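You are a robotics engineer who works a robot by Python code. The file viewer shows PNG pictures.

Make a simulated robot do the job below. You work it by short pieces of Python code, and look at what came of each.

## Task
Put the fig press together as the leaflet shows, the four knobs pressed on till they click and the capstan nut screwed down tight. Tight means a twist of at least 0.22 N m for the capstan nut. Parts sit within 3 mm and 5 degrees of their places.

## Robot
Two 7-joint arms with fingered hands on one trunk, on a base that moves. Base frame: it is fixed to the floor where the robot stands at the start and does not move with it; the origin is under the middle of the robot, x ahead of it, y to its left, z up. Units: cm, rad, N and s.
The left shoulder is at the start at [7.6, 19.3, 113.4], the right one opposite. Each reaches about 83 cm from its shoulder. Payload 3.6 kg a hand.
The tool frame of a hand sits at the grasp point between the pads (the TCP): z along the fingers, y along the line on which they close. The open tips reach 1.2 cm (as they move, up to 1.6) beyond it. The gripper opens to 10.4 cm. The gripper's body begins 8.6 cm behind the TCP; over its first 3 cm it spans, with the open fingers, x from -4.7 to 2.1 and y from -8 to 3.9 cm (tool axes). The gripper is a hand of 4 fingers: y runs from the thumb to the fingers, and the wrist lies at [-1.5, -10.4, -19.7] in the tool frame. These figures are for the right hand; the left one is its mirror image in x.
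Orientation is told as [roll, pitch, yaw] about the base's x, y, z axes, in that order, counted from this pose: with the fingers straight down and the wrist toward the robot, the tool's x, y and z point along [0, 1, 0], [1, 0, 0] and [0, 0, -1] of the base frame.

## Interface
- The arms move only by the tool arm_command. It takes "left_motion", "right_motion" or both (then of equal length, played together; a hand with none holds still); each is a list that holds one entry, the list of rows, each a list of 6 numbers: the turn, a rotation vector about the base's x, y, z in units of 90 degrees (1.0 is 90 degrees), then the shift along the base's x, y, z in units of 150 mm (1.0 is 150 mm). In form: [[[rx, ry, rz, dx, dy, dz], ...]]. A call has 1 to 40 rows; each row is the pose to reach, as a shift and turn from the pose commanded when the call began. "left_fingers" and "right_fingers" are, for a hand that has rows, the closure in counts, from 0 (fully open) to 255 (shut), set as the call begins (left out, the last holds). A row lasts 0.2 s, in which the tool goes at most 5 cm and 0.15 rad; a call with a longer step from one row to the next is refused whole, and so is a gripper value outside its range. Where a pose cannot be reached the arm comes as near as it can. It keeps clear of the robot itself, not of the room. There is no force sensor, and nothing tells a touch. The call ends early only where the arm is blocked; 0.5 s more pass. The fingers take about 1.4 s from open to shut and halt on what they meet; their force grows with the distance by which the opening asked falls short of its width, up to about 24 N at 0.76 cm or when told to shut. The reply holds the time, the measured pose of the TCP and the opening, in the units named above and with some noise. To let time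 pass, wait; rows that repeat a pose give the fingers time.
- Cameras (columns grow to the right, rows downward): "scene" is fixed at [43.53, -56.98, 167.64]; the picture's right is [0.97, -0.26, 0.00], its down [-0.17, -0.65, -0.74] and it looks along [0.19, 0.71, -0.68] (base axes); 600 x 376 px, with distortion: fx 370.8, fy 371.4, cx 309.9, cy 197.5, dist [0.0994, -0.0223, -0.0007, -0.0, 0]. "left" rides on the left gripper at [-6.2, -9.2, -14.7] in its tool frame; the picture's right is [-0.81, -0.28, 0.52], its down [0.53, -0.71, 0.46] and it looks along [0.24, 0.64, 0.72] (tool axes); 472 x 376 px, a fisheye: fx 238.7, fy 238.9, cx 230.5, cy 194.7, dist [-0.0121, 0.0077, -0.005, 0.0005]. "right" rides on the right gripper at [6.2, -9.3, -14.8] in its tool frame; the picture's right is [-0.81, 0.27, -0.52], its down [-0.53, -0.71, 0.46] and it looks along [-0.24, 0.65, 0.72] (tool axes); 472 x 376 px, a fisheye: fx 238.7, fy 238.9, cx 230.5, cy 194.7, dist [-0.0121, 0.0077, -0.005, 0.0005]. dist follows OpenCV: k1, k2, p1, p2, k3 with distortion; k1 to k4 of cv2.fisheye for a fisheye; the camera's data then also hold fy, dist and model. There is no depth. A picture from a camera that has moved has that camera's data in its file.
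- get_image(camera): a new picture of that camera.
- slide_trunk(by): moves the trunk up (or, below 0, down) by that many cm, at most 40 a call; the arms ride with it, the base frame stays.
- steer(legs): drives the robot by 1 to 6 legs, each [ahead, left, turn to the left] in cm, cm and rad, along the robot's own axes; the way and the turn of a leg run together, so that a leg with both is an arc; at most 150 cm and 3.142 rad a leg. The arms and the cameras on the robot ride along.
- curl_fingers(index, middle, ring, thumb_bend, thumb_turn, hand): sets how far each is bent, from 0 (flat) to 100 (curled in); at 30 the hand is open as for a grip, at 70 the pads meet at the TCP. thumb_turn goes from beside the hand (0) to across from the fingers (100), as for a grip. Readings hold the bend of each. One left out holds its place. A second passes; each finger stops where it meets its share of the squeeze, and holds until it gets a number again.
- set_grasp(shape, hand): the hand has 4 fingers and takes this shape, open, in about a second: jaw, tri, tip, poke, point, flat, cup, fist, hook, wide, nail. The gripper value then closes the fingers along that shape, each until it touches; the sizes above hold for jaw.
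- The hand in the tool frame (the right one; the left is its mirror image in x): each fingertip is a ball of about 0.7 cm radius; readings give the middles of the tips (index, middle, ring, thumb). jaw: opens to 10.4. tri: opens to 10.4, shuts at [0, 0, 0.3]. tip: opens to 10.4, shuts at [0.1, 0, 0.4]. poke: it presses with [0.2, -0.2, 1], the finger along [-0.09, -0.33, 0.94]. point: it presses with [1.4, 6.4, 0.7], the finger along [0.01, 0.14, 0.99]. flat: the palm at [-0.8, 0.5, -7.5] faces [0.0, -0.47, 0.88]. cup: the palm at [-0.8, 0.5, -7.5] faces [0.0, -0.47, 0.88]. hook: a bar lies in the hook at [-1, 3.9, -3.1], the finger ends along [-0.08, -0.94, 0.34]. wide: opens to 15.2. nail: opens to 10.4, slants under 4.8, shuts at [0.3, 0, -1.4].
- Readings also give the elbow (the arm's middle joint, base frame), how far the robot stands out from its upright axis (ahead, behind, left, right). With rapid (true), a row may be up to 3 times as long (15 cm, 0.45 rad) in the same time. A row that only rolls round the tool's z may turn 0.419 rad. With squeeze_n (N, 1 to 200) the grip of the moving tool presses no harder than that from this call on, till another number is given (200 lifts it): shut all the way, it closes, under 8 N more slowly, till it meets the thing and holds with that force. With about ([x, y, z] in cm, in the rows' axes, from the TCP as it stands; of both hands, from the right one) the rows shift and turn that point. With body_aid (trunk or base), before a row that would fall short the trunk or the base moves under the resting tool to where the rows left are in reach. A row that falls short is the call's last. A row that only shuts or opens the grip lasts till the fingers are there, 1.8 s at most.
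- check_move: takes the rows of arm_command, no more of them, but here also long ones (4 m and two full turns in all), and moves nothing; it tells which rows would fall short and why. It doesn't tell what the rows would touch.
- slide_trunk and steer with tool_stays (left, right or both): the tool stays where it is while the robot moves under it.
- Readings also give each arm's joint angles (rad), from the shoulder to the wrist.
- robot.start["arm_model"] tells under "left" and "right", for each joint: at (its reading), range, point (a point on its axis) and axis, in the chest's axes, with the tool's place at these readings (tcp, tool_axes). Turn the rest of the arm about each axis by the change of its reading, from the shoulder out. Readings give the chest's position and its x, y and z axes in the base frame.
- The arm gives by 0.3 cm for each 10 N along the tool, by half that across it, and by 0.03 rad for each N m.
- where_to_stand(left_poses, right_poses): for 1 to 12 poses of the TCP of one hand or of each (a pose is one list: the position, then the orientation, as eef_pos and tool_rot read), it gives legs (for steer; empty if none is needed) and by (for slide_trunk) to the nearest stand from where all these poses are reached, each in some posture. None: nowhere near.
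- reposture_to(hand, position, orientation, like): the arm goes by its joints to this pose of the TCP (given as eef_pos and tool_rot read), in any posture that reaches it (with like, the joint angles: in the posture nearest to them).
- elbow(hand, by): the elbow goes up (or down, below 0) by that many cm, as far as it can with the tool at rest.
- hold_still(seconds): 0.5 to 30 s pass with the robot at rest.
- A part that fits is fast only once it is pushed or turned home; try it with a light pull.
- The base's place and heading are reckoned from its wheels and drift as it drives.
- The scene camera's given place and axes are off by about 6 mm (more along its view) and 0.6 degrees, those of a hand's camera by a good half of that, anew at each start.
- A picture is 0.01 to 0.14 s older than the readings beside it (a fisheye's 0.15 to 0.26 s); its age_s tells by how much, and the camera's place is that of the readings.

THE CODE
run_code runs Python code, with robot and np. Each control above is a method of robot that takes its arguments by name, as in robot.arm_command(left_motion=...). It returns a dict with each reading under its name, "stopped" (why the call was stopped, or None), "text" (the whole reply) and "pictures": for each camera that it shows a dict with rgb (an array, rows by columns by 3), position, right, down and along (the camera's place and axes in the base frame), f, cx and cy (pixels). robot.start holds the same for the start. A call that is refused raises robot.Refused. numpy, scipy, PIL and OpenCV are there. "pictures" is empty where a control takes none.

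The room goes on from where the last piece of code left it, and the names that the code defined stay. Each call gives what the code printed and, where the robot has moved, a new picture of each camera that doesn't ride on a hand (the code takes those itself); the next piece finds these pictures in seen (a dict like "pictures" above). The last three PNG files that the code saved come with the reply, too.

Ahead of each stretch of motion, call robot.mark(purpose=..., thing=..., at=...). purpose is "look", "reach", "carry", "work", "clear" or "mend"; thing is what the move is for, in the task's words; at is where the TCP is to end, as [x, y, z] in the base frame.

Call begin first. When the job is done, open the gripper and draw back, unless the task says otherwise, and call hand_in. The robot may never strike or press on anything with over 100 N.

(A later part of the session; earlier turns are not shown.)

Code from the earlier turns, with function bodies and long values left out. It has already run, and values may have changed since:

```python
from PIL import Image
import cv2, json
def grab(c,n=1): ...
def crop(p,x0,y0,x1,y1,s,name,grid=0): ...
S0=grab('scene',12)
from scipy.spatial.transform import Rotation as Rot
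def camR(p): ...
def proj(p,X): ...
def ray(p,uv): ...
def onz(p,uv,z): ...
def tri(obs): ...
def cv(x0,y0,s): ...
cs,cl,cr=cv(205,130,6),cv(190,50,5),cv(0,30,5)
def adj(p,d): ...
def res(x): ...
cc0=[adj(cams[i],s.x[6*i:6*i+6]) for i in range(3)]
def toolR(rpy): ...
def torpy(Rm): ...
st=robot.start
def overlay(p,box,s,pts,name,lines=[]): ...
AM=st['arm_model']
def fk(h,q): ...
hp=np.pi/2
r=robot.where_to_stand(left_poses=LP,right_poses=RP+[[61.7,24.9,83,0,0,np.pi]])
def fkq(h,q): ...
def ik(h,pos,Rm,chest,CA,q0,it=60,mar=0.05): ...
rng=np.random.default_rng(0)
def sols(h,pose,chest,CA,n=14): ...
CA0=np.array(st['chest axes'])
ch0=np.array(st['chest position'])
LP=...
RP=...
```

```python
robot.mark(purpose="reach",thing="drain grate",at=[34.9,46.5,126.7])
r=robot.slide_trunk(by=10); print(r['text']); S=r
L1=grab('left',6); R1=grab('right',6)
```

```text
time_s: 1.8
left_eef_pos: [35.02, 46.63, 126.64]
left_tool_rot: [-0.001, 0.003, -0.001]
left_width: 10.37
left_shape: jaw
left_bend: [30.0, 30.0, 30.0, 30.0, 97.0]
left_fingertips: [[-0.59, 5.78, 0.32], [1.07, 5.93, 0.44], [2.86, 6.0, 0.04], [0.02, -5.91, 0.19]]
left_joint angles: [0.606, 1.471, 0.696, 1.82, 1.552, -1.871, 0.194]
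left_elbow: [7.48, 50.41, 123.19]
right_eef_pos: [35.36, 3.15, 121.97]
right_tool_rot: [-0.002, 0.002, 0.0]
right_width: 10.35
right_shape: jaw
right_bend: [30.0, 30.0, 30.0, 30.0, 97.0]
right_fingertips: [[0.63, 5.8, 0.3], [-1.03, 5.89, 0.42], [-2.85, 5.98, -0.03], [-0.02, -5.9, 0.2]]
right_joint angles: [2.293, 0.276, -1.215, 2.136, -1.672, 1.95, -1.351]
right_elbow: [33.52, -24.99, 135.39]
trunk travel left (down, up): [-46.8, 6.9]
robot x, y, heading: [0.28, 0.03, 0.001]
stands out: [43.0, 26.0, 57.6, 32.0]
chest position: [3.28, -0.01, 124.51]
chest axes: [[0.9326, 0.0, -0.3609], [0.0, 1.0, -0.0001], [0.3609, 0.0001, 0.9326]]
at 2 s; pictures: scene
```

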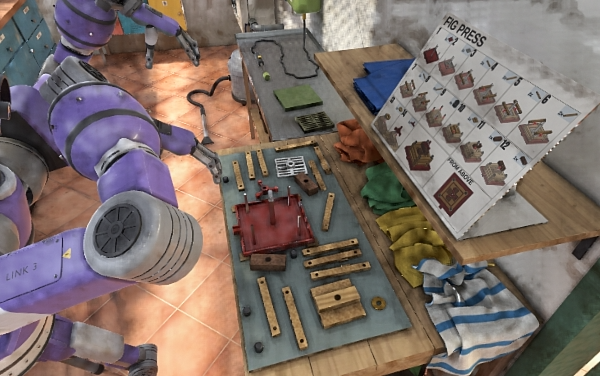

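```python
CA1=np.array(S['chest axes']); ch1=np.array(S['chest position'])
LP2=LP+[[72.2,65.3,82.5,0,0,-hp],[61.7,24.9,83,0,0,np.pi],[47.2,52.7,82.5,0,0,np.pi]]
RP2=RP+[[61.7,24.9,83,0,0,np.pi],[61.7,24.9,93,0,0,np.pi]]
print([tuple(np.round(np.array(p)[[0,1,2,5]],1).tolist()) for p in LP2]);print([tuple(np.round(np.array(p)[[0,1,2,5]],1).tolist()) for p in RP2])
for dx,dy in((13,25),(15,25),(15,29),(18,25),(18,29),(21,27)):
    ch=ch1+[dx,dy,0]; print('dx',dx,dy)
    for h,PP in(('left',LP2),('right',RP2)):
        print(' ',h,[ (lambda o:round(float(o[0][0]),2) if o else None)(sols(h,p,ch,CA1,24)) for p in PP])
```

```text
[(79.8, 53.5, 82.5, 0.0), (72.2, 65.3, 82.5, 1.6), (47.2, 52.7, 82.5, 0.0), (42.6, 51.0, 82.5, -1.6), (54.7, 31.9, 83.0, -1.6), (54.7, 31.9, 95.0, -1.6), (47.7, 24.9, 83.0, 0.0), (47.7, 24.9, 93.0, 0.0), (61.7, 24.9, 83.0, 0.0), (54.7, 24.9, 100.0, 0.0), (72.2, 65.3, 82.5, -1.6), (61.7, 24.9, 83.0, 3.1), (47.2, 52.7, 82.5, 3.1)]
[(75.9, -9.9, 82.0, 0.0), (43.7, -13.7, 82.5, 0.0), (69.3, 10.9, 82.5, 1.6), (69.4, 2.0, 82.5, 1.6), (54.7, 17.9, 83.0, 1.6), (54.7, 17.9, 95.0, 1.6), (47.7, 24.9, 83.0, 0.0), (47.7, 24.9, 93.0, 0.0), (61.7, 24.9, 83.0, 0.0), (54.7, 24.9, 100.0, 0.0), (47.8, -3.0, 82.5, 0.0), (61.7, 24.9, 83.0, 3.1), (61.7, 24.9, 93.0, 3.1)]
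dx 13 25
  left [0.86, 0.63, 0.22, 0.53, 0.79, 0.59, 0.36, 0.16, 0.73, 0.29, None, None, 0.46]
  right [1.01, 0.36, 0.81, 0.62, 0.79, 0.59, 0.34, 0.15, 0.7, 0.29, 0.24, None, 0.25]
dx 15 25
  left [1.02, 0.57, 0.18, 0.48, 0.7, 0.48, 0.31, 0.11, 0.69, 0.23, None, 0.25, 0.54]
  right [1.14, 0.33, 0.97, 0.83, 0.71, 0.51, 0.31, 0.1, 0.52, 0.22, 0.19, 0.26, 0.23]
dx 15 29
  left [0.98, 0.39, 0.14, 0.41, 0.73, 0.52, 0.32, 0.21, 0.61, 0.33, None, None, 0.51]
  right [1.03, 0.43, 0.64, 0.71, 0.71, 0.51, 0.23, None, 0.61, 0.14, 0.26, 0.27, 0.34]
dx 18 25
  left [1.1, 0.62, 0.12, 0.4, 0.59, 0.39, 0.26, None, 0.51, 0.14, None, 0.24, 0.49]
  right [1.12, 0.28, 1.02, 0.7, 0.59, 0.39, 0.25, None, 0.59, 0.13, 0.13, 0.41, 0.42]
dx 18 29
  left [1.08, 0.46, 0.07, 0.33, 0.61, 0.41, 0.32, 0.15, 0.61, 0.24, None, 0.26, 0.48]
  right [1.21, 0.39, 0.49, 0.77, 0.59, 0.39, 0.17, None, 0.53, None, 0.2, 0.44, 0.38]
dx 21 27
  left [1.08, 0.5, None, 0.29, 0.49, 0.28, 0.25, None, 0.46, 0.11, 0.37, 0.36, 0.56]
  right [1.07, 0.3, 0.51, 0.87, 0.48, 0.27, 0.16, None, 0.47, None, 0.11, 0.49, 0.42]
at 2 s; pictures: none, as the robot has not moved
```

```python
S_1=S
robot.mark(purpose="reach",thing="drain grate",at=[50,72.6,126.6])
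r=robot.steer(legs=[[15,26,0]]); print(r['text']); S=r
Sc2=grab('scene',8); L2=grab('left',8); R2=grab('right',8)
crop(L2,0,0,472,376,3,'l.png',20); crop(R2,0,0,472,376,3,'r.png',20)
print({k:v for k,v in L2.items() if k not in('rgb','f32')})
```

```text
time_s: 4.8
left_eef_pos: [50.54, 72.48, 126.78]
left_tool_rot: [-0.001, 0.001, -0.003]
left_width: 10.37
left_shape: jaw
left_bend: [30.0, 30.0, 30.0, 30.0, 97.0]
left_fingertips: [[-0.59, 5.78, 0.32], [1.07, 5.93, 0.44], [2.86, 6.0, 0.04], [0.02, -5.91, 0.19]]
left_joint angles: [0.606, 1.471, 0.698, 1.822, 1.552, -1.871, 0.195]
left_elbow: [23.07, 76.46, 123.2]
right_eef_pos: [50.86, 29.21, 122.25]
right_tool_rot: [0.0, -0.002, -0.002]
right_width: 10.35
right_shape: jaw
right_bend: [30.0, 30.0, 30.0, 30.0, 97.0]
right_fingertips: [[0.63, 5.8, 0.3], [-1.03, 5.89, 0.42], [-2.85, 5.98, -0.03], [-0.02, -5.9, 0.2]]
right_joint angles: [2.295, 0.274, -1.213, 2.136, -1.672, 1.95, -1.349]
right_elbow: [49.12, 0.92, 135.62]
trunk travel left (down, up): [-46.5, 7.1]
robot x, y, heading: [15.35, 26.22, -0.005]
stands out: [42.9, 26.0, 57.5, 32.0]
chest position: [18.77, 26.05, 124.56]
chest axes: [[0.9329, -0.0017, -0.3601], [0.002, 1.0, 0.0003], [0.3601, -0.001, 0.9329]]
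{'position': array([ 41.32,  66.28, 141.42]), 'right': array([-0.28, -0.81, -0.52]), 'down': array([-0.71,  0.53, -0.46]), 'along': array([ 0.65,  0.24, -0.72]), 'f': 238.7, 'cx': 230.5, 'cy': 194.7, 'fy': 238.9, 'dist': array([-0.01,  0.01, -0.01,  0.  ]), 'model': 'fisheye', 'age_s': 0.18}
at 5 s; pictures: scene, l.png, r.png
```

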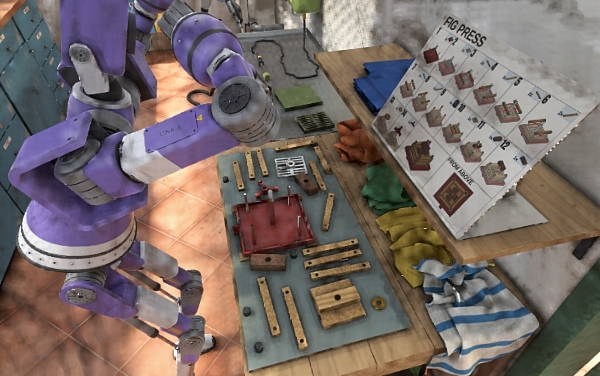

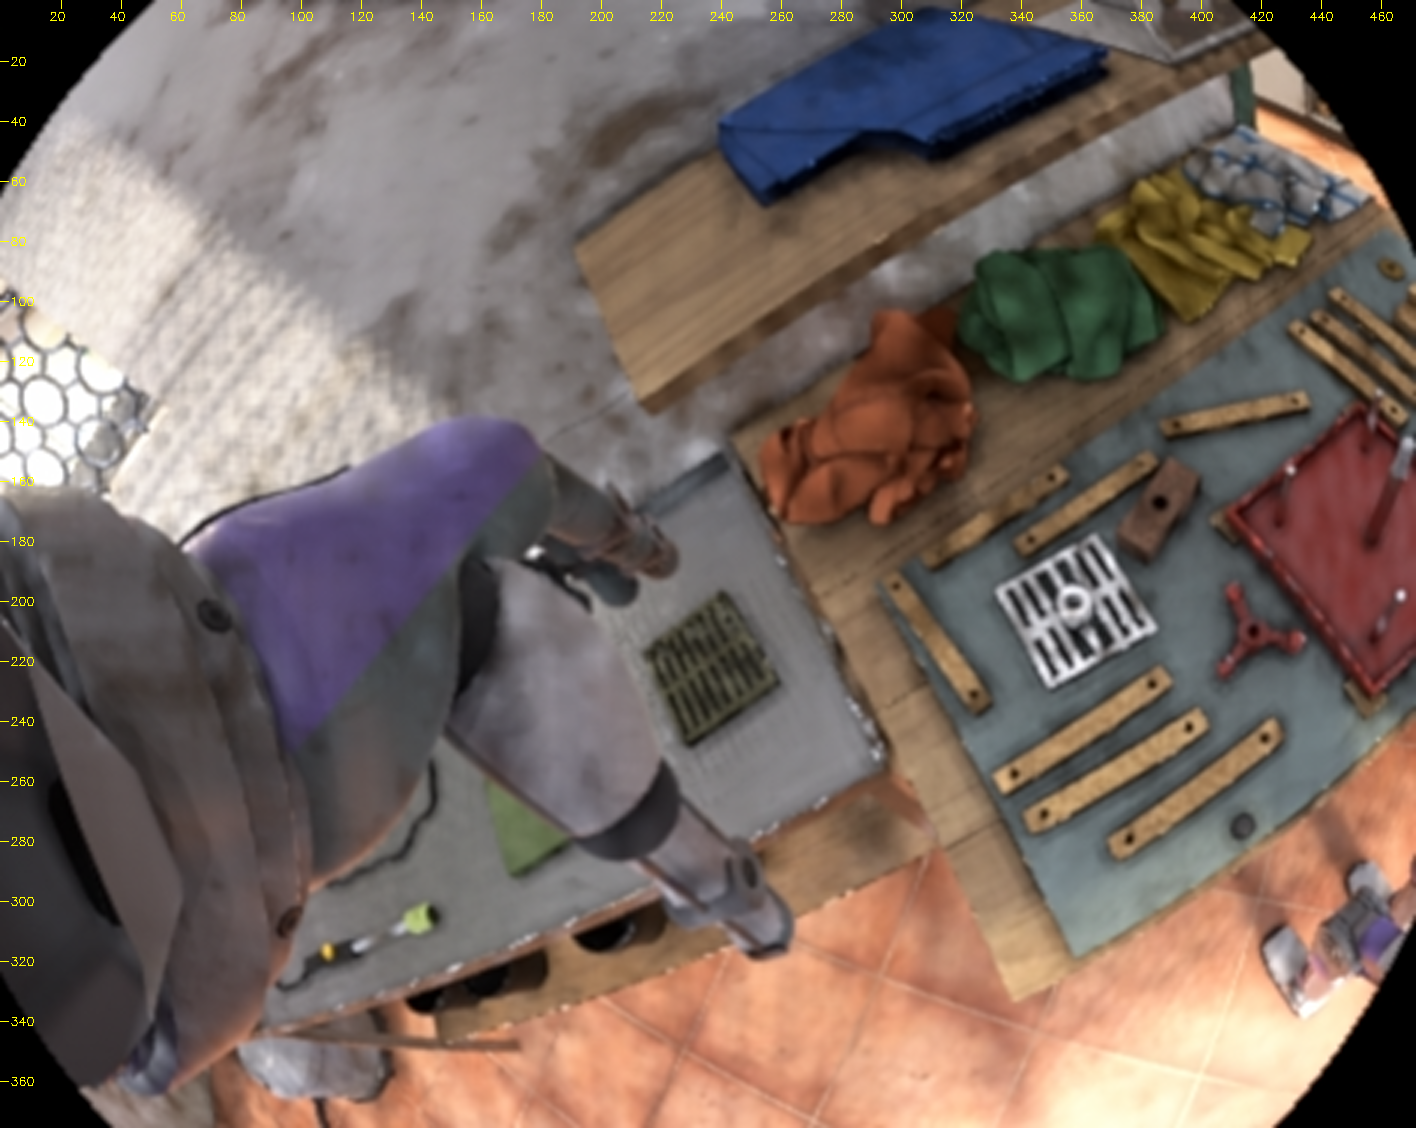

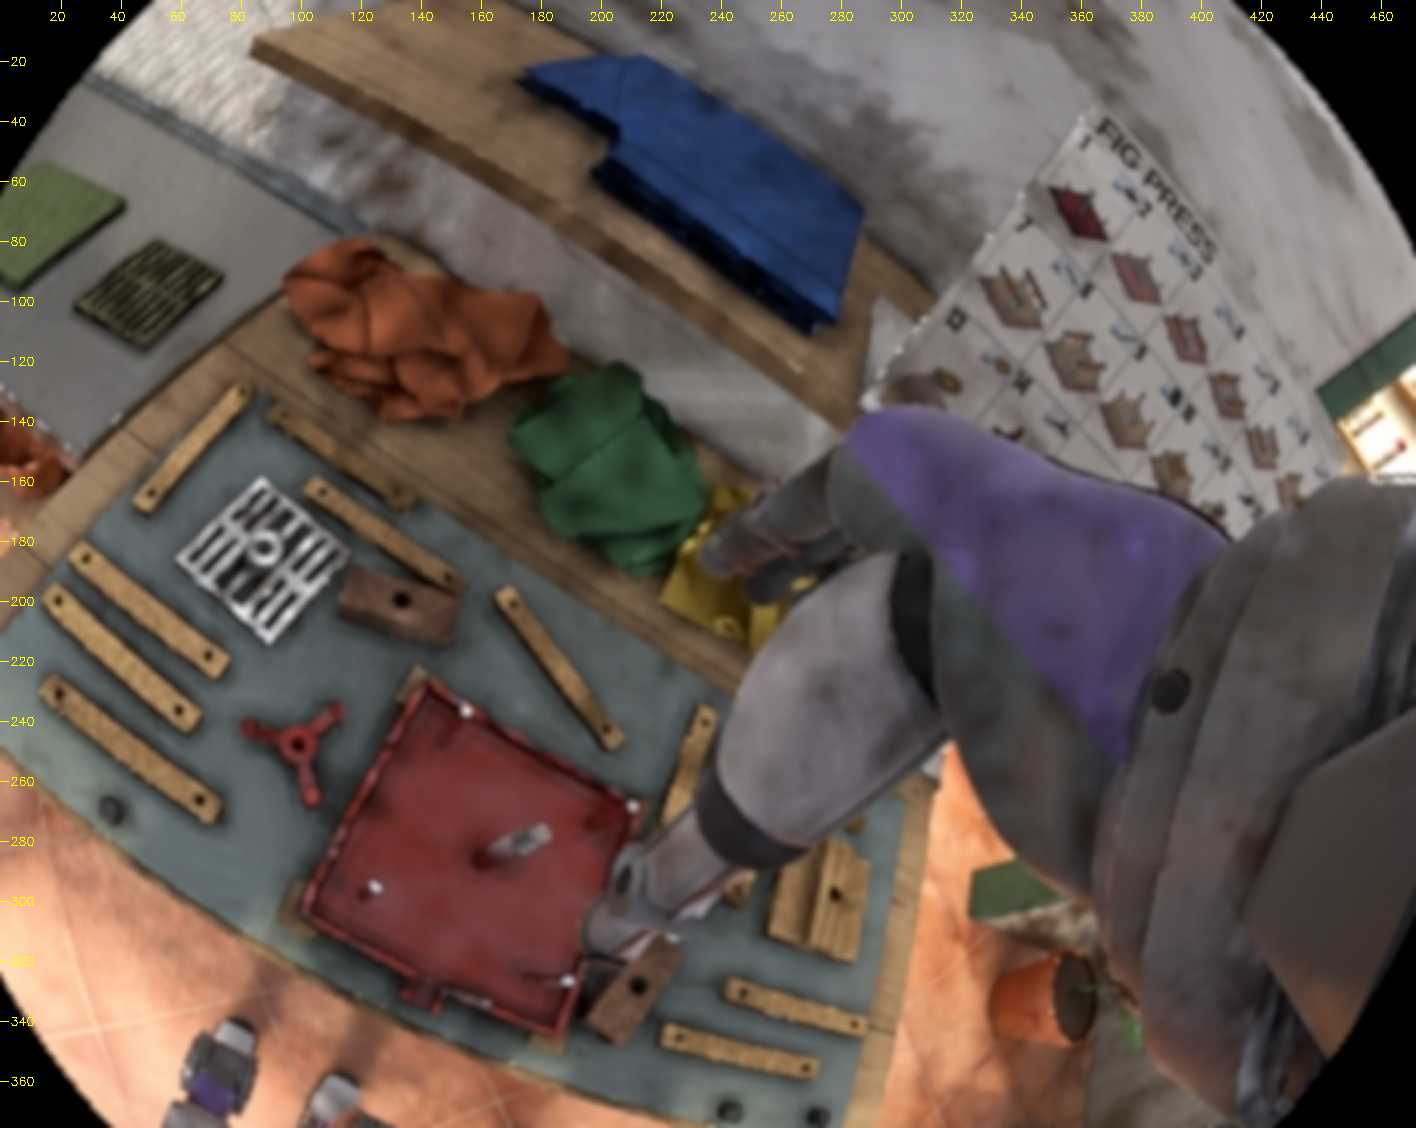

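```python
def grab(c,n=6):
    acc=0; ps=[]; Rs=[]
    for i in range(n):
        p=robot.get_image(camera=c)['pictures'][c]
        acc=acc+p['rgb'].astype(float); ps.append(p['position']); Rs.append(camR(p))
    p=dict(p); p['f32']=acc/n; p['rgb']=np.clip(acc/n+0.5,0,255).astype(np.uint8); p['cam']=c
    p['position']=np.mean(ps,0); Rm=Rot.from_matrix(np.mean(Rs,0)).as_matrix(); p['right'],p['down'],p['along']=Rm
    p['sd']=(np.std(ps,0),np.std(Rs,0).max())
    return p
R2=grab('right',16); L2=grab('left',16); print(R2['sd'],L2['sd'])
a=tri([(cc0[0],np.array([1330,42])/3),(R2,np.array([1088,112])/3)]);b=tri([(cc0[0],np.array([1115,372])/3),(R2,np.array([862,402])/3)])
c=tri([(cc0[0],np.array([1375,718])/3),(cc0[2],np.array([1088,362])/3)])
print(a,b,c)
LFo=a[0]; LFv=b[0]-a[0]; LFu=c[0]-b[0]
def ortho(p,o,u,v,W,H,img=None):
    uu,vv=np.meshgrid((np.arange(W)+.5)/W,(np.arange(H)+.5)/H)
    X=o+uu.reshape(-1,1)*u+vv.reshape(-1,1)*v
    m=proj(p,X).reshape(H,W,2).astype(np.float32)
    return cv2.remap(p['f32'].astype(np.float32) if img is None else img,m[...,0],m[...,1],cv2.INTER_CUBIC)
def sv(a,name): Image.fromarray(np.clip(a,0,255).astype(np.uint8)).save(name)
sv(np.vstack([ortho(p,LFo+0.05*LFv,LFu,LFv*0.33,1800,400) for p in (cc0[0],R2)]),'leaf.png')
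sv(np.hstack([ortho(p,np.array([75,61,82.]),np.array([0,-16.,0]),np.array([-16.,0,0]),480,480) for p in (cc0[0],L2,R2)]),'grate.png')
```

```text
(array([0., 0., 0.]), np.float64(2.220446049250313e-16)) (array([0., 0., 0.]), np.float64(2.220446049250313e-16))
(array([ 96.5 ,  21.66, 140.43]), [array([-0.2,  2. ]), array([ 0.7, -1.4])]) (array([ 82.8 ,  21.55, 115.56]), [array([-0.2,  0.3]), array([ 0.2, -0.4])]) (array([ 82.59, -20.12, 115.39]), [array([-0.1,  0.6]), array([ 0.1, -0.5])])
at 5 s; pictures: leaf.png, grate.png
```

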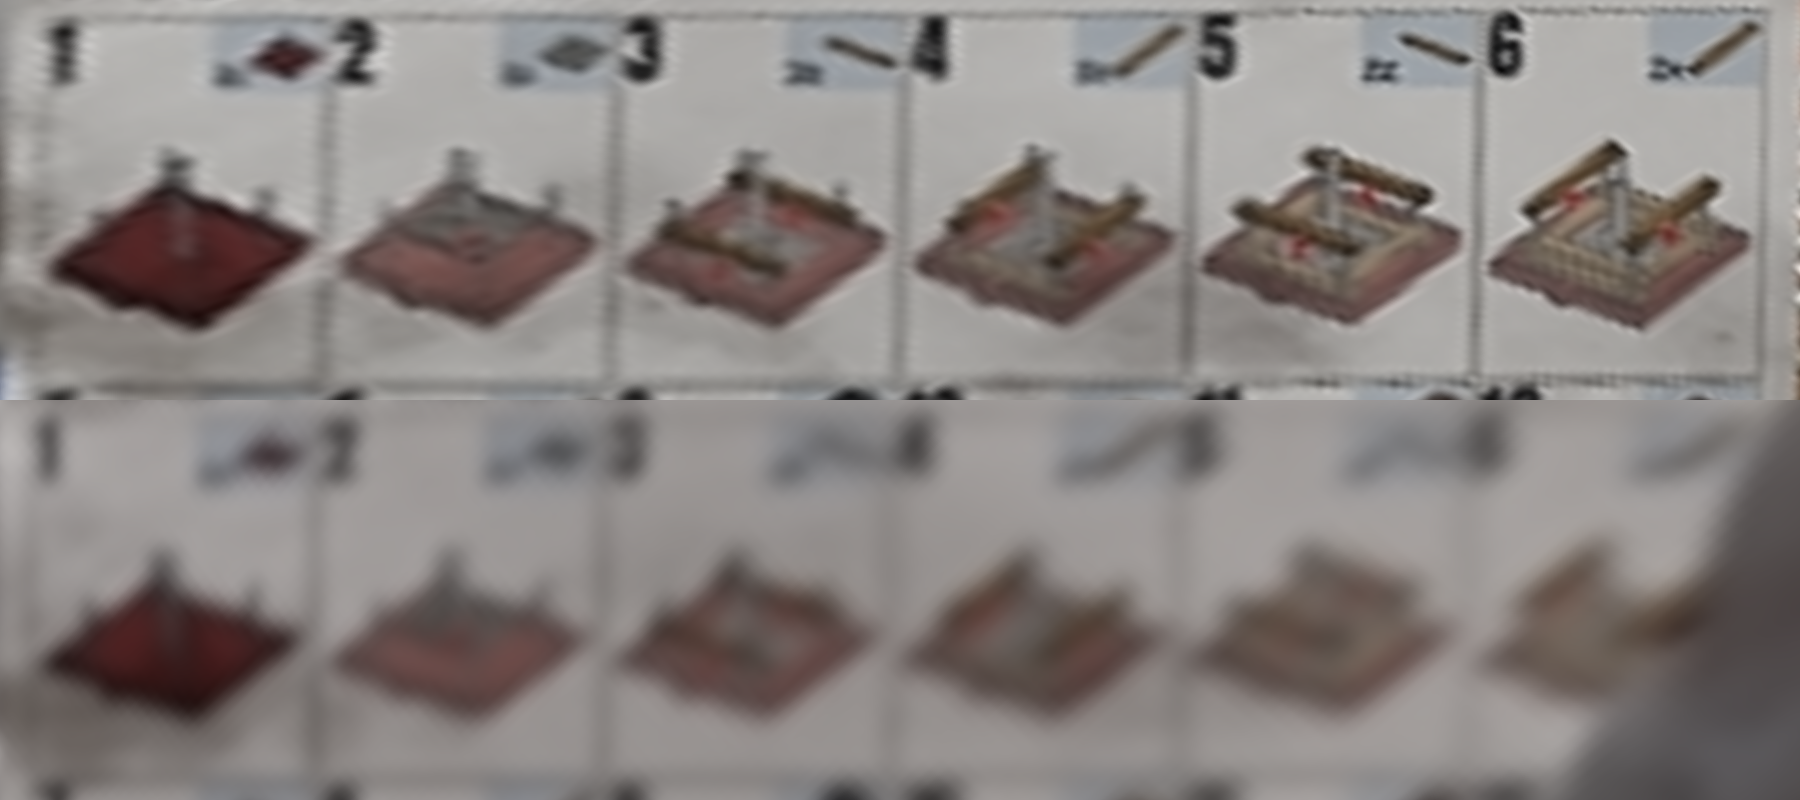

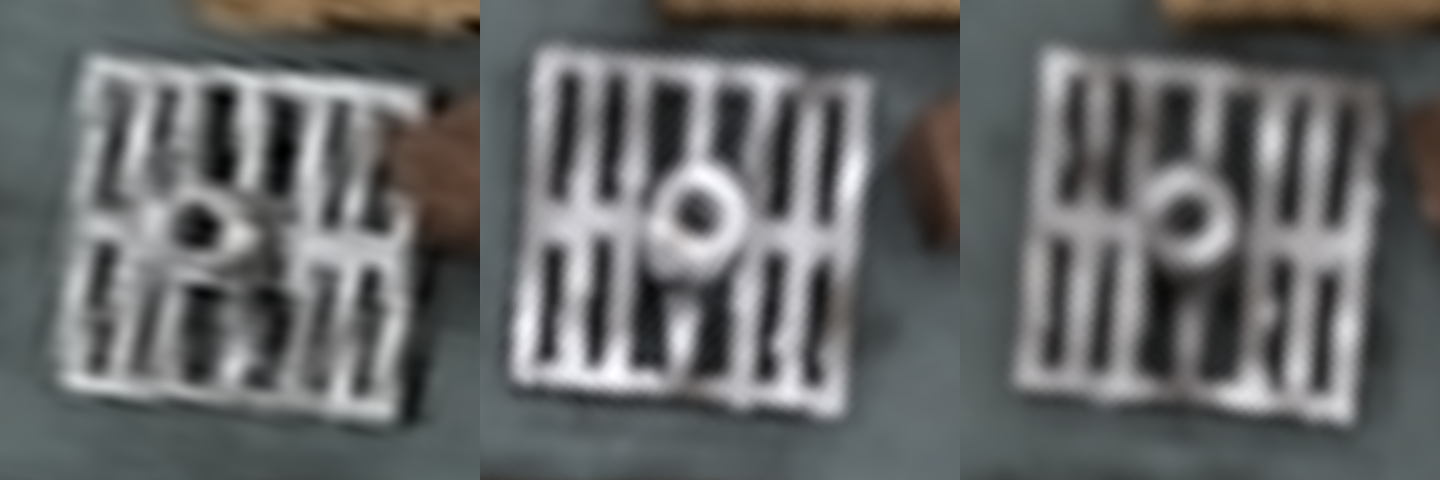

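```python
def panel(p,u0,u1,v0,v1,ppc=45):
    return ortho(p,LFo+u0*LFu+v0*LFv,LFu*(u1-u0),LFv*(v1-v0),int(41.7*(u1-u0)*ppc),int(28.4*(v1-v0)*ppc))
def stretch(a,lo=20,hi=200): return (a-lo)/(hi-lo)*255
Sa=dict(cc0[0]); Sa['f32']=(S0['f32']+Sc2['f32'])/2
sv(stretch(panel(Sa,0.33,1,0.37,1,55)),'leaf.png')
sv(stretch(np.hstack([panel(Sa,0.18,0.35,0.13,0.36,110),panel(Sa,0.82,0.99,0.13,0.36,110)]),60,200),'leaf2.png')
```

```text
at 5 s; pictures: leaf.png, leaf2.png
```

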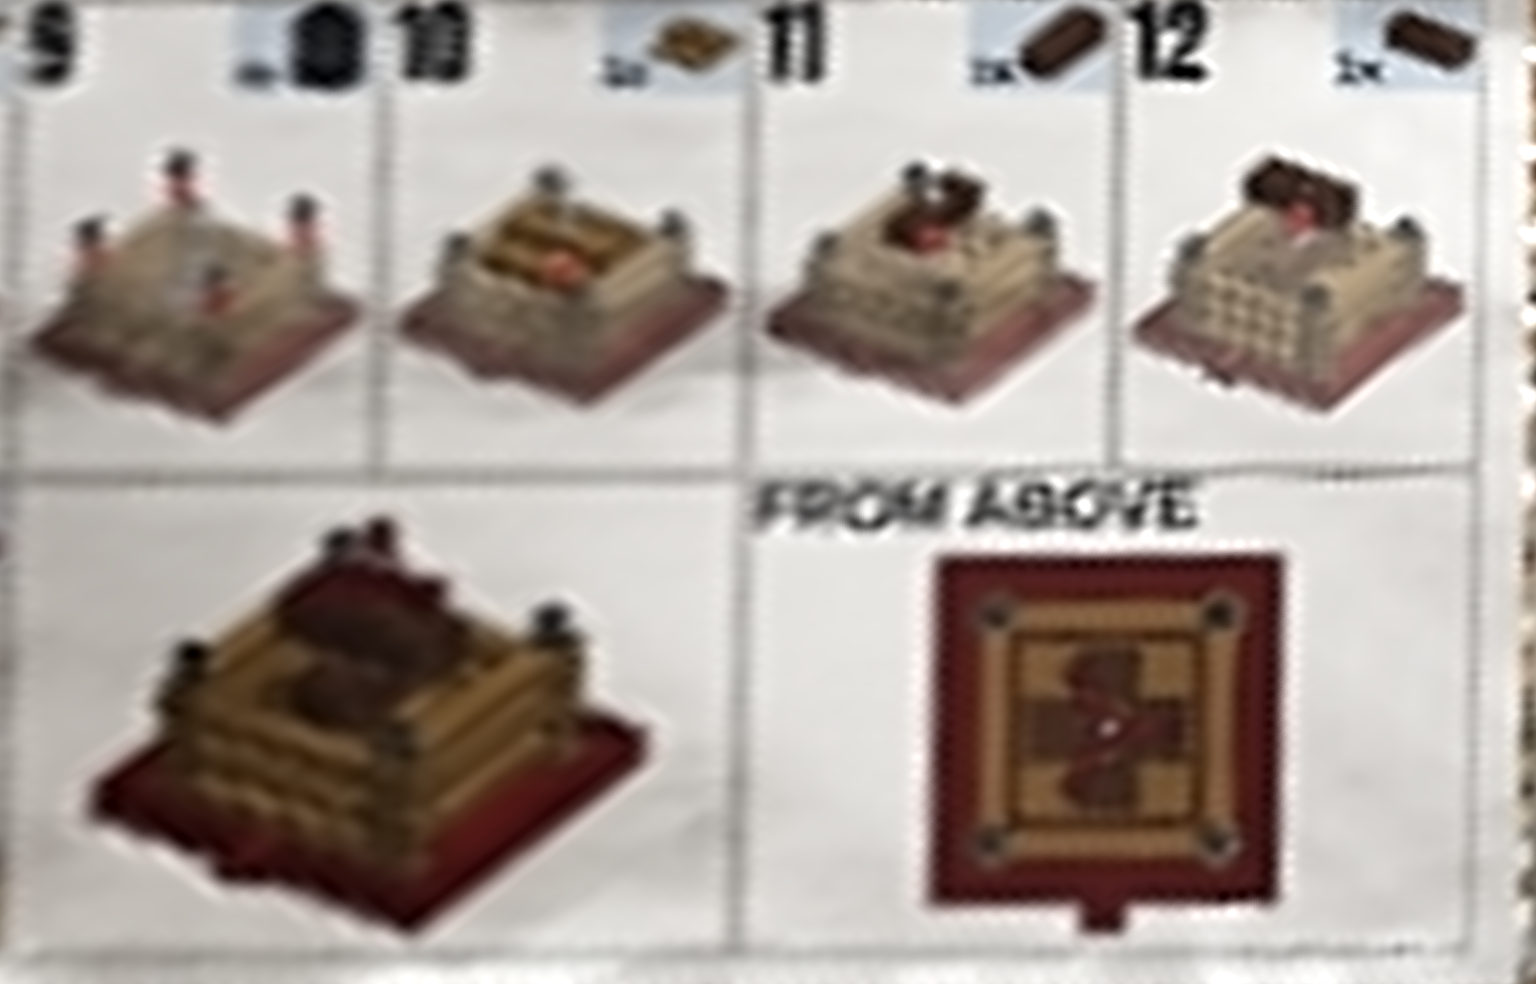

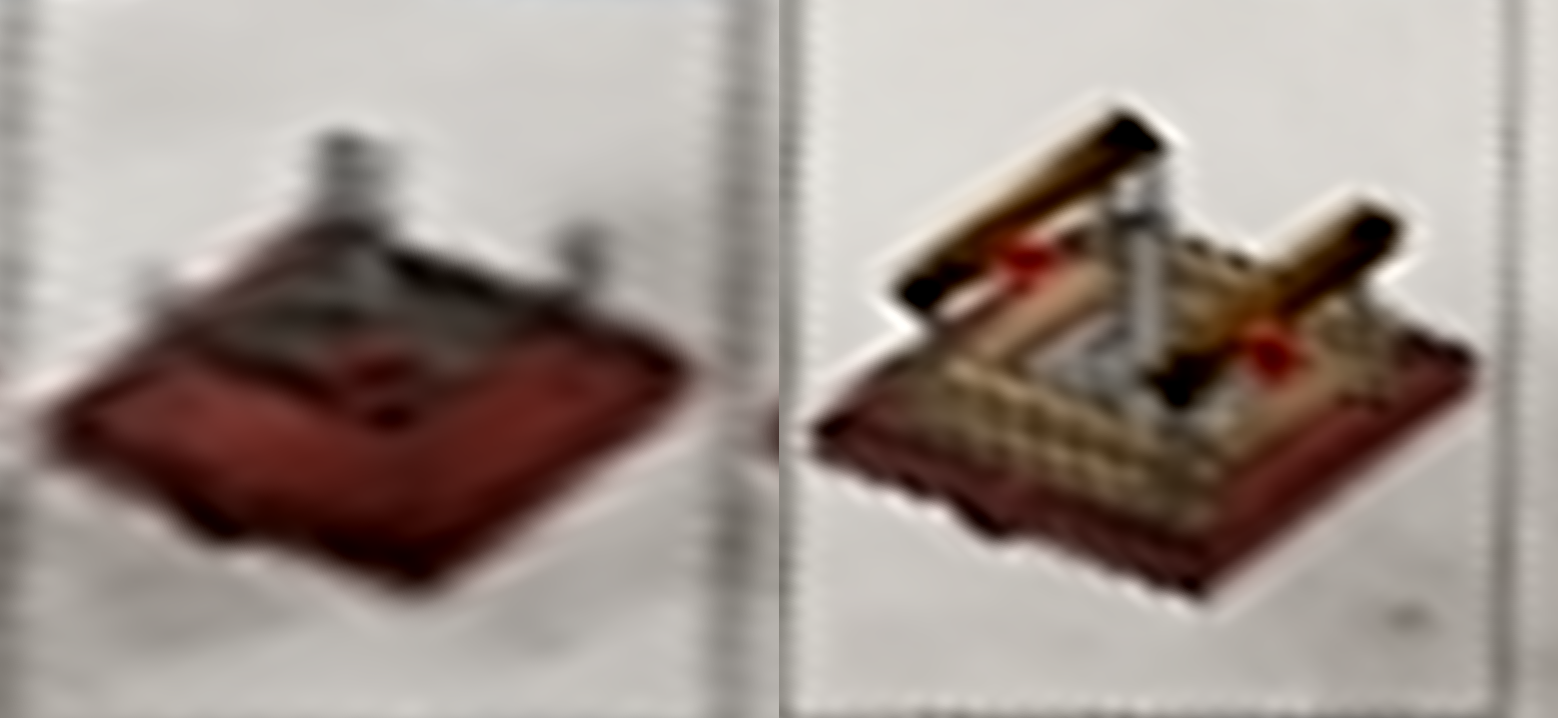

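```python
from scipy.spatial.transform import Slerp
def pose(h,s=None):
    s=s or S; return np.array(s[h+'_eef_pos']),toolR(s[h+'_tool_rot'])
def P_(x,y,z,roll=0,pitch=0,yaw=0): return (np.array([x,y,z],float),toolR([roll,pitch,yaw]))
# camera-in-tool
CT={}
for h,p in(('left',L2),('right',R2)):
    t,Rm=pose(h); CT[h]=(Rm.T@(p['position']-t),camR(p)@Rm); print(h,CT[h])
def camat(h,ps):
    t,Rm=ps; q={k:v for k,v in (L2 if h=='left' else R2).items() if k not in('rgb','f32')}
    q['position']=t+Rm@CT[h][0]; q['right'],q['down'],q['along']=CT[h][1]@Rm.T; return q
def handmodel(h,tips=None):
    W=np.array([-1.5,-10.4,-19.7]); u=np.array([0,.602,.798]); sp=[(*W,5.5),(*(W+4.5*u),2.8),(*(W+7.5*u),3.3),(6.2,-9.3,-14.8,2.4),(3.5,-7.5,-13.2,1.6)]
    for x in(0.5,-1.3,-3.0):
        for y,z in((-3.5,-11.3),(-1,-10),(1,-8.8),(2.5,-8)): sp.append((x,y,z,1.7))
    tips=np.array([[0.63,5.8,0.3],[-1.03,5.89,0.42],[-2.85,5.98,-0.03],[0,-5.9,0.2]]) if tips is None else np.array(tips)*([-1,1,1] if h=='left' else 1)
    for i,t in enumerate(tips):
        b=np.array([t[0],3.3,-7]) if i<3 else np.array([0,-2.7,-8])
        for k in np.linspace(0,1,5): sp.append((*(b+(t-b)*k+(np.array([0,1.2,0])*np.sin(np.pi*k) if i<3 else 0)),0.8 if i<3 else 1.4-0.65*k))
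    sp=np.array(sp)
    if h=='left': sp[:,0]*=-1
    return sp
nL=np.cross(LFv,LFu); nL/=np.linalg.norm(nL); nL*=-np.sign(nL[0]); print(nL)
tg=LFo+0.265*LFu+0.23*LFv; print(tg)
def leafclear(h,ps):
    sp=handmodel(h); X=ps[0]+sp[:,:3]@ps[1].T
    return ((X-LFo)@nL-sp[:,3]).min(), (X[:,2]-sp[:,3]).min()
best=[]
for i in range(30000):
    rpy=[rng.uniform(-.6,.6),rng.uniform(-.6,.4),rng.uniform(-1.3,0.2)]
    d=nL+rng.normal(0,.3,3); d/=np.linalg.norm(d); D=rng.uniform(13,24)
    Rm=toolR(rpy); cp=tg+d*D; ps=(cp-Rm@CT['right'][0],Rm)
    v=CT['right'][1]@Rm.T@(-d); th=np.arccos(v[2]); uv=np.array([230,195])+238*th*v[:2]/np.hypot(*v[:2])
    if not(50<uv[0]<215 and 35<uv[1]<260 and th<0.85): continue
    c,zm=leafclear('right',ps)
    if c<3.5 or zm<117: continue
    best.append((D/np.sqrt(d@nL)+2*np.linalg.norm(rpy),D,ps[0],np.array(rpy),uv,c))
best.sort(key=lambda a:a[0])
for b in best[:10]:
    o=sols('right',np.r_[b[2],b[3]],np.array(S['chest position']),np.array(S['chest axes']))
    print(round(b[1],1),*b[2:5],round(b[5],1),(round(o[0][0],2),o[0][1],o[0][2]) if o else None)
```

```text
left (array([ -6.24,  -9.22, -14.62]), array([[-0.81, -0.27,  0.52],
       [ 0.53, -0.71,  0.46],
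       [ 0.25,  0.65,  0.72]]))
right (array([  6.27,  -9.34, -14.9 ]), array([[-0.81,  0.28, -0.52],
       [-0.53, -0.71,  0.45],
       [-0.24,  0.64,  0.72]]))
[-0.88  0.    0.48]
[ 93.29  10.59 134.66]
13.3 [ 85.13  -1.91 133.63] [-0.2  -0.58 -0.86] [ 54.03 106.87] 3.9 (np.float64(0.33), array([ 2.31,  0.24, -1.6 ,  0.78,  0.53, -1.68,  1.12]), array([ 49.46,   2.21, 135.13]))
13.5 [ 82.26   1.05 131.27] [-0.23 -0.03 -0.96] [76.01 82.58] 3.8 None
13.7 [ 83.08  -0.43 131.44] [-0.11 -0.36 -1.  ] [53.45 97.75] 4.3 (np.float64(0.35), array([ 2.45,  0.14, -1.98,  0.6 ,  1.11, -1.66,  1.22]), array([ 48.47,   5.03, 138.05]))
13.4 [ 81.34   1.88 132.1 ] [-0.48  0.07 -0.84] [140.37  38.57] 4.3 None
13.2 [ 81.08   4.16 128.44] [-0.09 -0.07 -1.18] [89.96 65.51] 4.5 None
13.8 [ 79.8    5.53 128.43] [-0.05  0.37 -1.11] [76.1  66.68] 4.3 None
14.5 [ 84.64  -1.12 134.11] [-0.21 -0.44 -0.83] [ 59.82 115.66] 3.9 (np.float64(0.48), array([ 2.48,  0.12, -2.08,  0.57,  1.13, -1.53,  1.07]), array([ 48.1 ,   5.58, 138.81]))
13.4 [ 81.18   5.71 128.78] [-0.07  0.05 -1.23] [92.17 83.33] 4.4 None
14.6 [ 79.81   4.04 128.43] [-0.08  0.33 -0.89] [104.77  38.32] 3.5 None
13.2 [ 82.47   2.15 133.25] [-0.46 -0.22 -0.92] [120.09  73.82] 5.0 None
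at 5 s; pictures: none, as the robot has not moved
```

```python
def path_dense(ps,wps,blend=4.0,N=400):
    # polyline through poses with rounded corners; returns dense positions, rotations, cumulative cost
    Pn=np.array([ps[0]]+[w[0] for w in wps]); Rs=Rot.from_matrix([ps[1]]+[w[1] for w in wps])
    seg=np.array([max(np.linalg.norm(Pn[i+1]-Pn[i]),30*(Rs[i+1]*Rs[i].inv()).magnitude(),1e-3) for i in range(len(wps))])
    cs_=np.r_[0,np.cumsum(seg)]; s=np.linspace(0,cs_[-1],N); sl=Slerp(cs_,Rs)
    pos=lambda t:np.array([np.interp(t,cs_,Pn[:,k]) for k in range(3)]).T
    Pp=pos(s); Rr=sl(np.clip(s,0,cs_[-1])).as_matrix()
    for i in range(1,len(wps)):
        b=min(blend,seg[i-1]/2,seg[i]/2); m=np.abs(s-cs_[i])<b
        if m.any():
            u=((s[m]-cs_[i]+b)/(2*b))[:,None]; a,c=pos(np.array([cs_[i]-b,cs_[i]+b]))
            Pp[m]=(1-u)**2*a+2*u*(1-u)*Pn[i]+u*u*c
            ra=(sl(cs_[i]-b)*Rs[i].inv()).as_rotvec(); rc=(sl(cs_[i]+b)*Rs[i].inv()).as_rotvec()
            Rr[m]=(Rot.from_rotvec((1-u)**2*ra+u*u*rc)*Rs[i]).as_matrix()
    return Pp,Rot.from_matrix(Rr)
def sample(dn,n=None,v=3.6,w=0.125):
    Pp,Rr=dn; c=np.r_[0,np.cumsum(np.maximum(np.linalg.norm(np.diff(Pp,axis=0),axis=1)/v,(Rr[1:]*Rr[:-1].inv()).magnitude()/w)+1e-9)]
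    def prof(n):
        wt=np.ones(n); 
        if n>=3: wt[0]=.5; wt[-1]=.35
        if n>=6: wt[1]=.85; wt[-2]=.7
        return wt
    if n is None:
        n=1
        while prof(n).sum()<c[-1]: n+=1
        return n
    t=np.cumsum(prof(n)); t=t/t[-1]*c[-1]; idx=np.clip(np.interp(t,c,np.arange(len(c))),0,len(c)-1)
    sl=Slerp(np.arange(len(c)),Rr)
    return [(np.array([np.interp(i,np.arange(len(c)),Pp[:,k]) for k in range(3)]),sl(i).as_matrix()) for i in idx]
def rows_of(ps,seq):
    return [[*(Rot.from_matrix(Rm@ps[1].T).as_rotvec()/hp).tolist(),*((t-ps[0])/15).tolist()] for t,Rm in seq]
CMD={h:pose(h) for h in('left','right')}   # my record of the commanded pose
LOG=[]
def plan(left=None,right=None,v=3.6,w=0.125,blend=4.0,n=None,start=None):
    start=start or CMD
    dn={h:path_dense(start[h],wp if isinstance(wp,list) else [wp],blend) for h,wp in(('left',left),('right',right)) if wp is not None}
    n=max([sample(d,None,v,w) for d in dn.values()]+[n or 1])
    return {h:sample(d,n) for h,d in dn.items()}
def check(**kw):
    seq=plan(**kw)
    for h in seq:
        r=robot.check_move(**{h+'_motion':[rows_of(CMD[h],seq[h])]}); print(h,len(seq[h]),r['text'])
    return seq
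def show(h):
    t,Rm=pose(h); print(h,'pos',t,'rpy',np.round(np.degrees(S[h+'_tool_rot']),1),'err',t-CMD[h][0],np.degrees(Rot.from_matrix(Rm@CMD[h][1].T).as_rotvec()),'w',S[h+'_width'],'elbow',np.array(S[h+'_elbow']),'q',np.array(S[h+'_joint angles']))
def run(seq,lf=None,rf=None,**kw):
    global S
    a={h+'_motion':[rows_of(CMD[h],seq[h])] for h in seq}
    if lf is not None: a['left_fingers']=int(round(lf))
    if rf is not None: a['right_fingers']=int(round(rf))
    S=robot.arm_command(**a,**kw)
    for h in seq: CMD[h]=seq[h][-1]
    LOG.append((dict(CMD),{k:v for k,v in S.items() if k!='pictures'}))
    if S['stopped']: print('STOPPED',S['stopped'],'\n',S['text'])
    for h in seq: show(h)
    return S
def move(left=None,right=None,lf=None,rf=None,v=3.6,w=0.125,blend=4.0,n=None,**kw):
    return run(plan(left,right,v,w,blend,n),lf,rf,**kw)
look=P_(81.7,-0.4,132.1,-0.11,-0.36,-1.0)
seq=check(right=look,left=P_(63,56,99,-0.3,0,-0.3))
print([round(leafclear('right',p)[0],1) for p in seq['right']])
```

```text
left 14 every row is in reach
left fingertips at the last pose, as now bent (base frame): [[68.4, 53.7, 98.9], [68.9, 55.2, 98.3], [69.5, 56.9, 98.2], [57.4, 57.7, 98.8]]
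right 14 every row is in reach
right fingertips at the last pose, as now bent (base frame): [[85.2, -4.7, 133.7], [83.8, -5.6, 133.8], [82.3, -6.3, 134.4], [78.8, 4.3, 129.8]]
[np.float64(24.2), np.float64(22.8), np.float64(21.1), np.float64(19.4), np.float64(17.8), np.float64(16.2), np.float64(14.6), np.float64(13.1), np.float64(11.6), np.float64(10.1), np.float64(8.7), np.float64(7.3), np.float64(6.3), np.float64(5.8)]
at 5 s; pictures: scene
```

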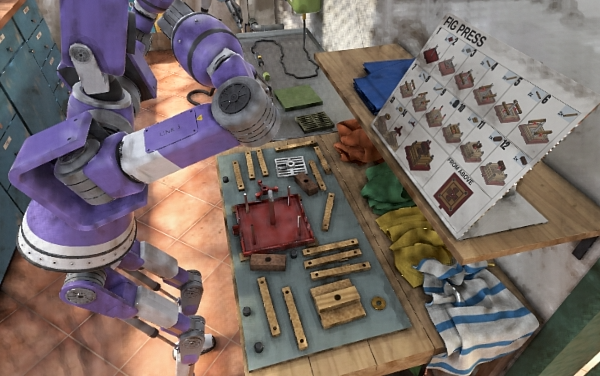

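```python
robot.mark(purpose="look",thing="leaflet, direction of the grate's bars",at=look[0].tolist())
run(seq)
R3=grab('right',12); L3=grab('left',8); Sc3=grab('scene',4)
crop(R3,0,0,300,300,4,'r.png'); crop(L3,0,0,472,376,3,'l.png',20)
print(pose('left')[1].T@(L3['position']-pose('left')[0]),pose('right')[1].T@(R3['position']-pose('right')[0]))
print(S['chest position'],S['chest axes'],S['robot x, y, heading'])
```

```text
left pos [62.85 56.07 99.15] rpy [-17.2  -0.1 -17.2] err [-0.15  0.07  0.15] [-0.03 -0.11  0.  ] w 10.37 elbow [ 27.96  71.55 108.14] q [ 0.64  0.99 -0.05  1.86  1.34 -1.28  0.1 ]
right pos [ 81.66  -0.42 132.03] rpy [ -6.4 -20.7 -57.4] err [-0.04 -0.02 -0.07] [-0.08  0.01 -0.08] w 10.39 elbow [ 47.54   3.11 138.97] q [ 2.48  0.2  -1.94  0.74 -2.06  1.72 -1.87]
[ -6.13  -9.15 -14.49] [  6.3   -9.2  -14.84]
[18.68, 26.03, 124.64] [[0.9334, -0.0018, -0.3589], [0.002, 1.0, 0.0001], [0.3589, -0.0008, 0.9334]] [15.37, 26.24, -0.005]
at 8 s; pictures: scene, r.png, l.png
```

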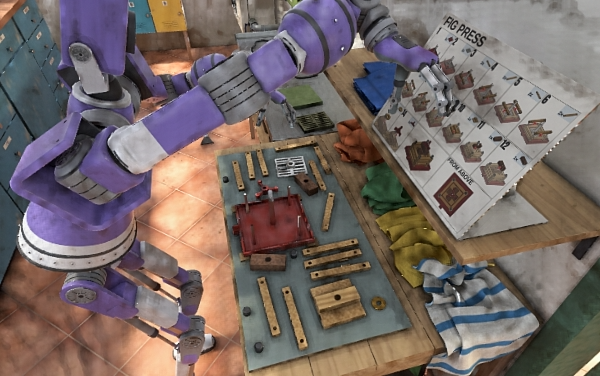

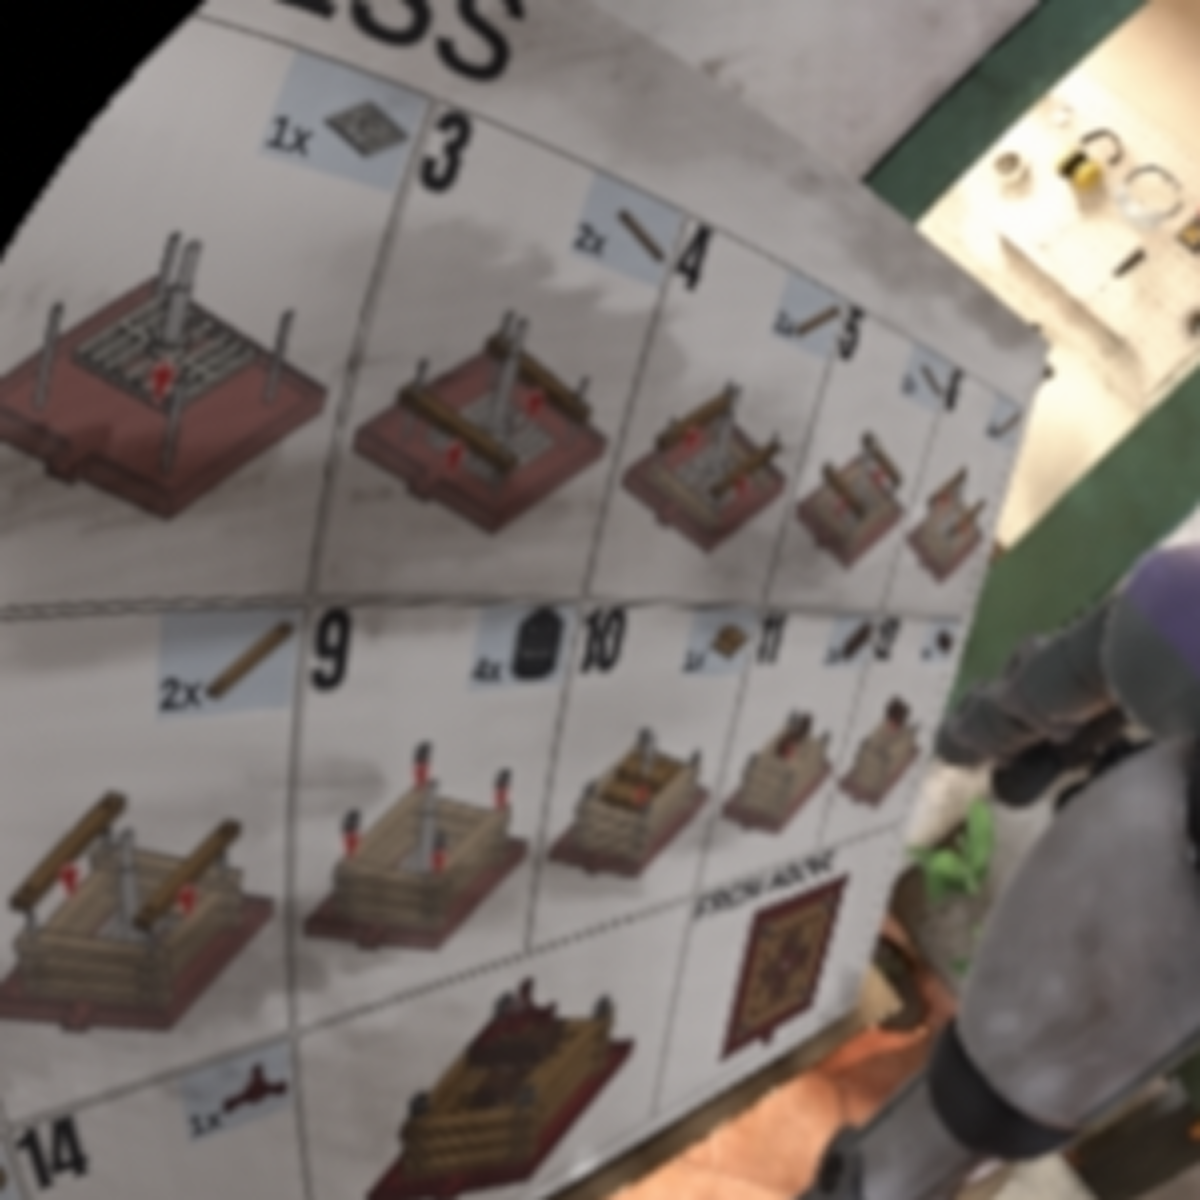

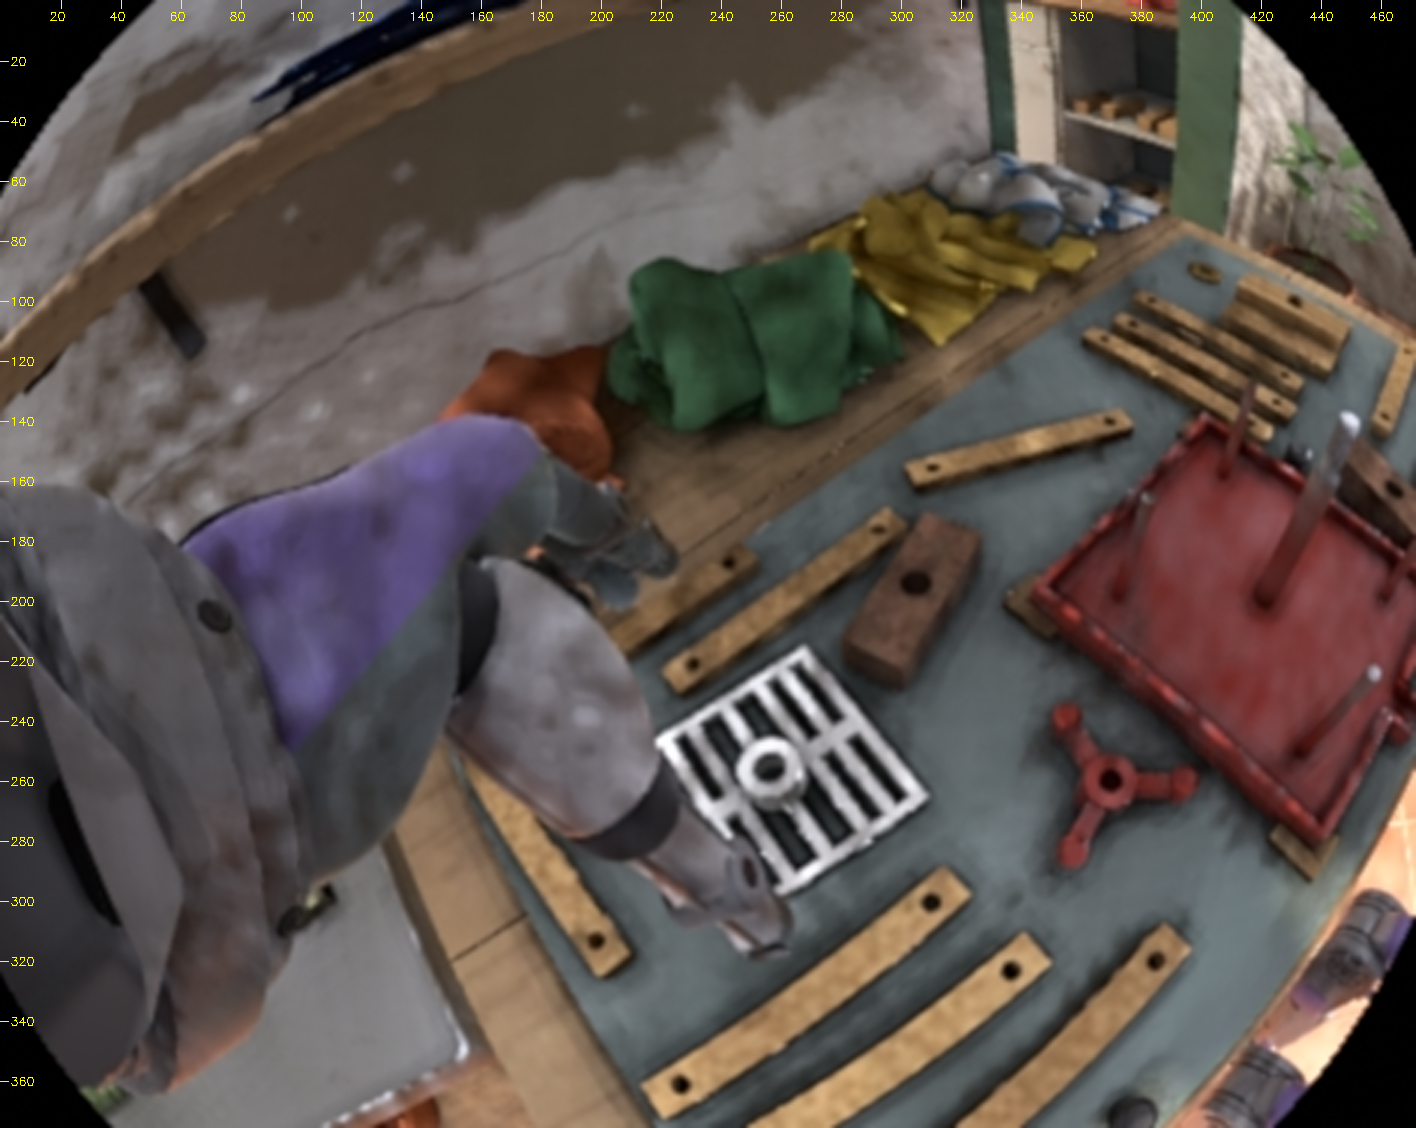

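```python
def sharp(a,s=1.3,k=1.5): return a+k*(a-cv2.GaussianBlur(a,(0,0),s))
R3s=dict(R3); R3s['f32']=sharp(R3['f32'])
sv(stretch(panel(R3s,0.17,0.52,0.06,0.38,110),20,170),'leaf.png')
sv(stretch(panel(R3s,0.17,0.85,0.37,1.0,55),10,170),'leaf2.png')
```

```text
at 8 s; pictures: leaf.png, leaf2.png
```

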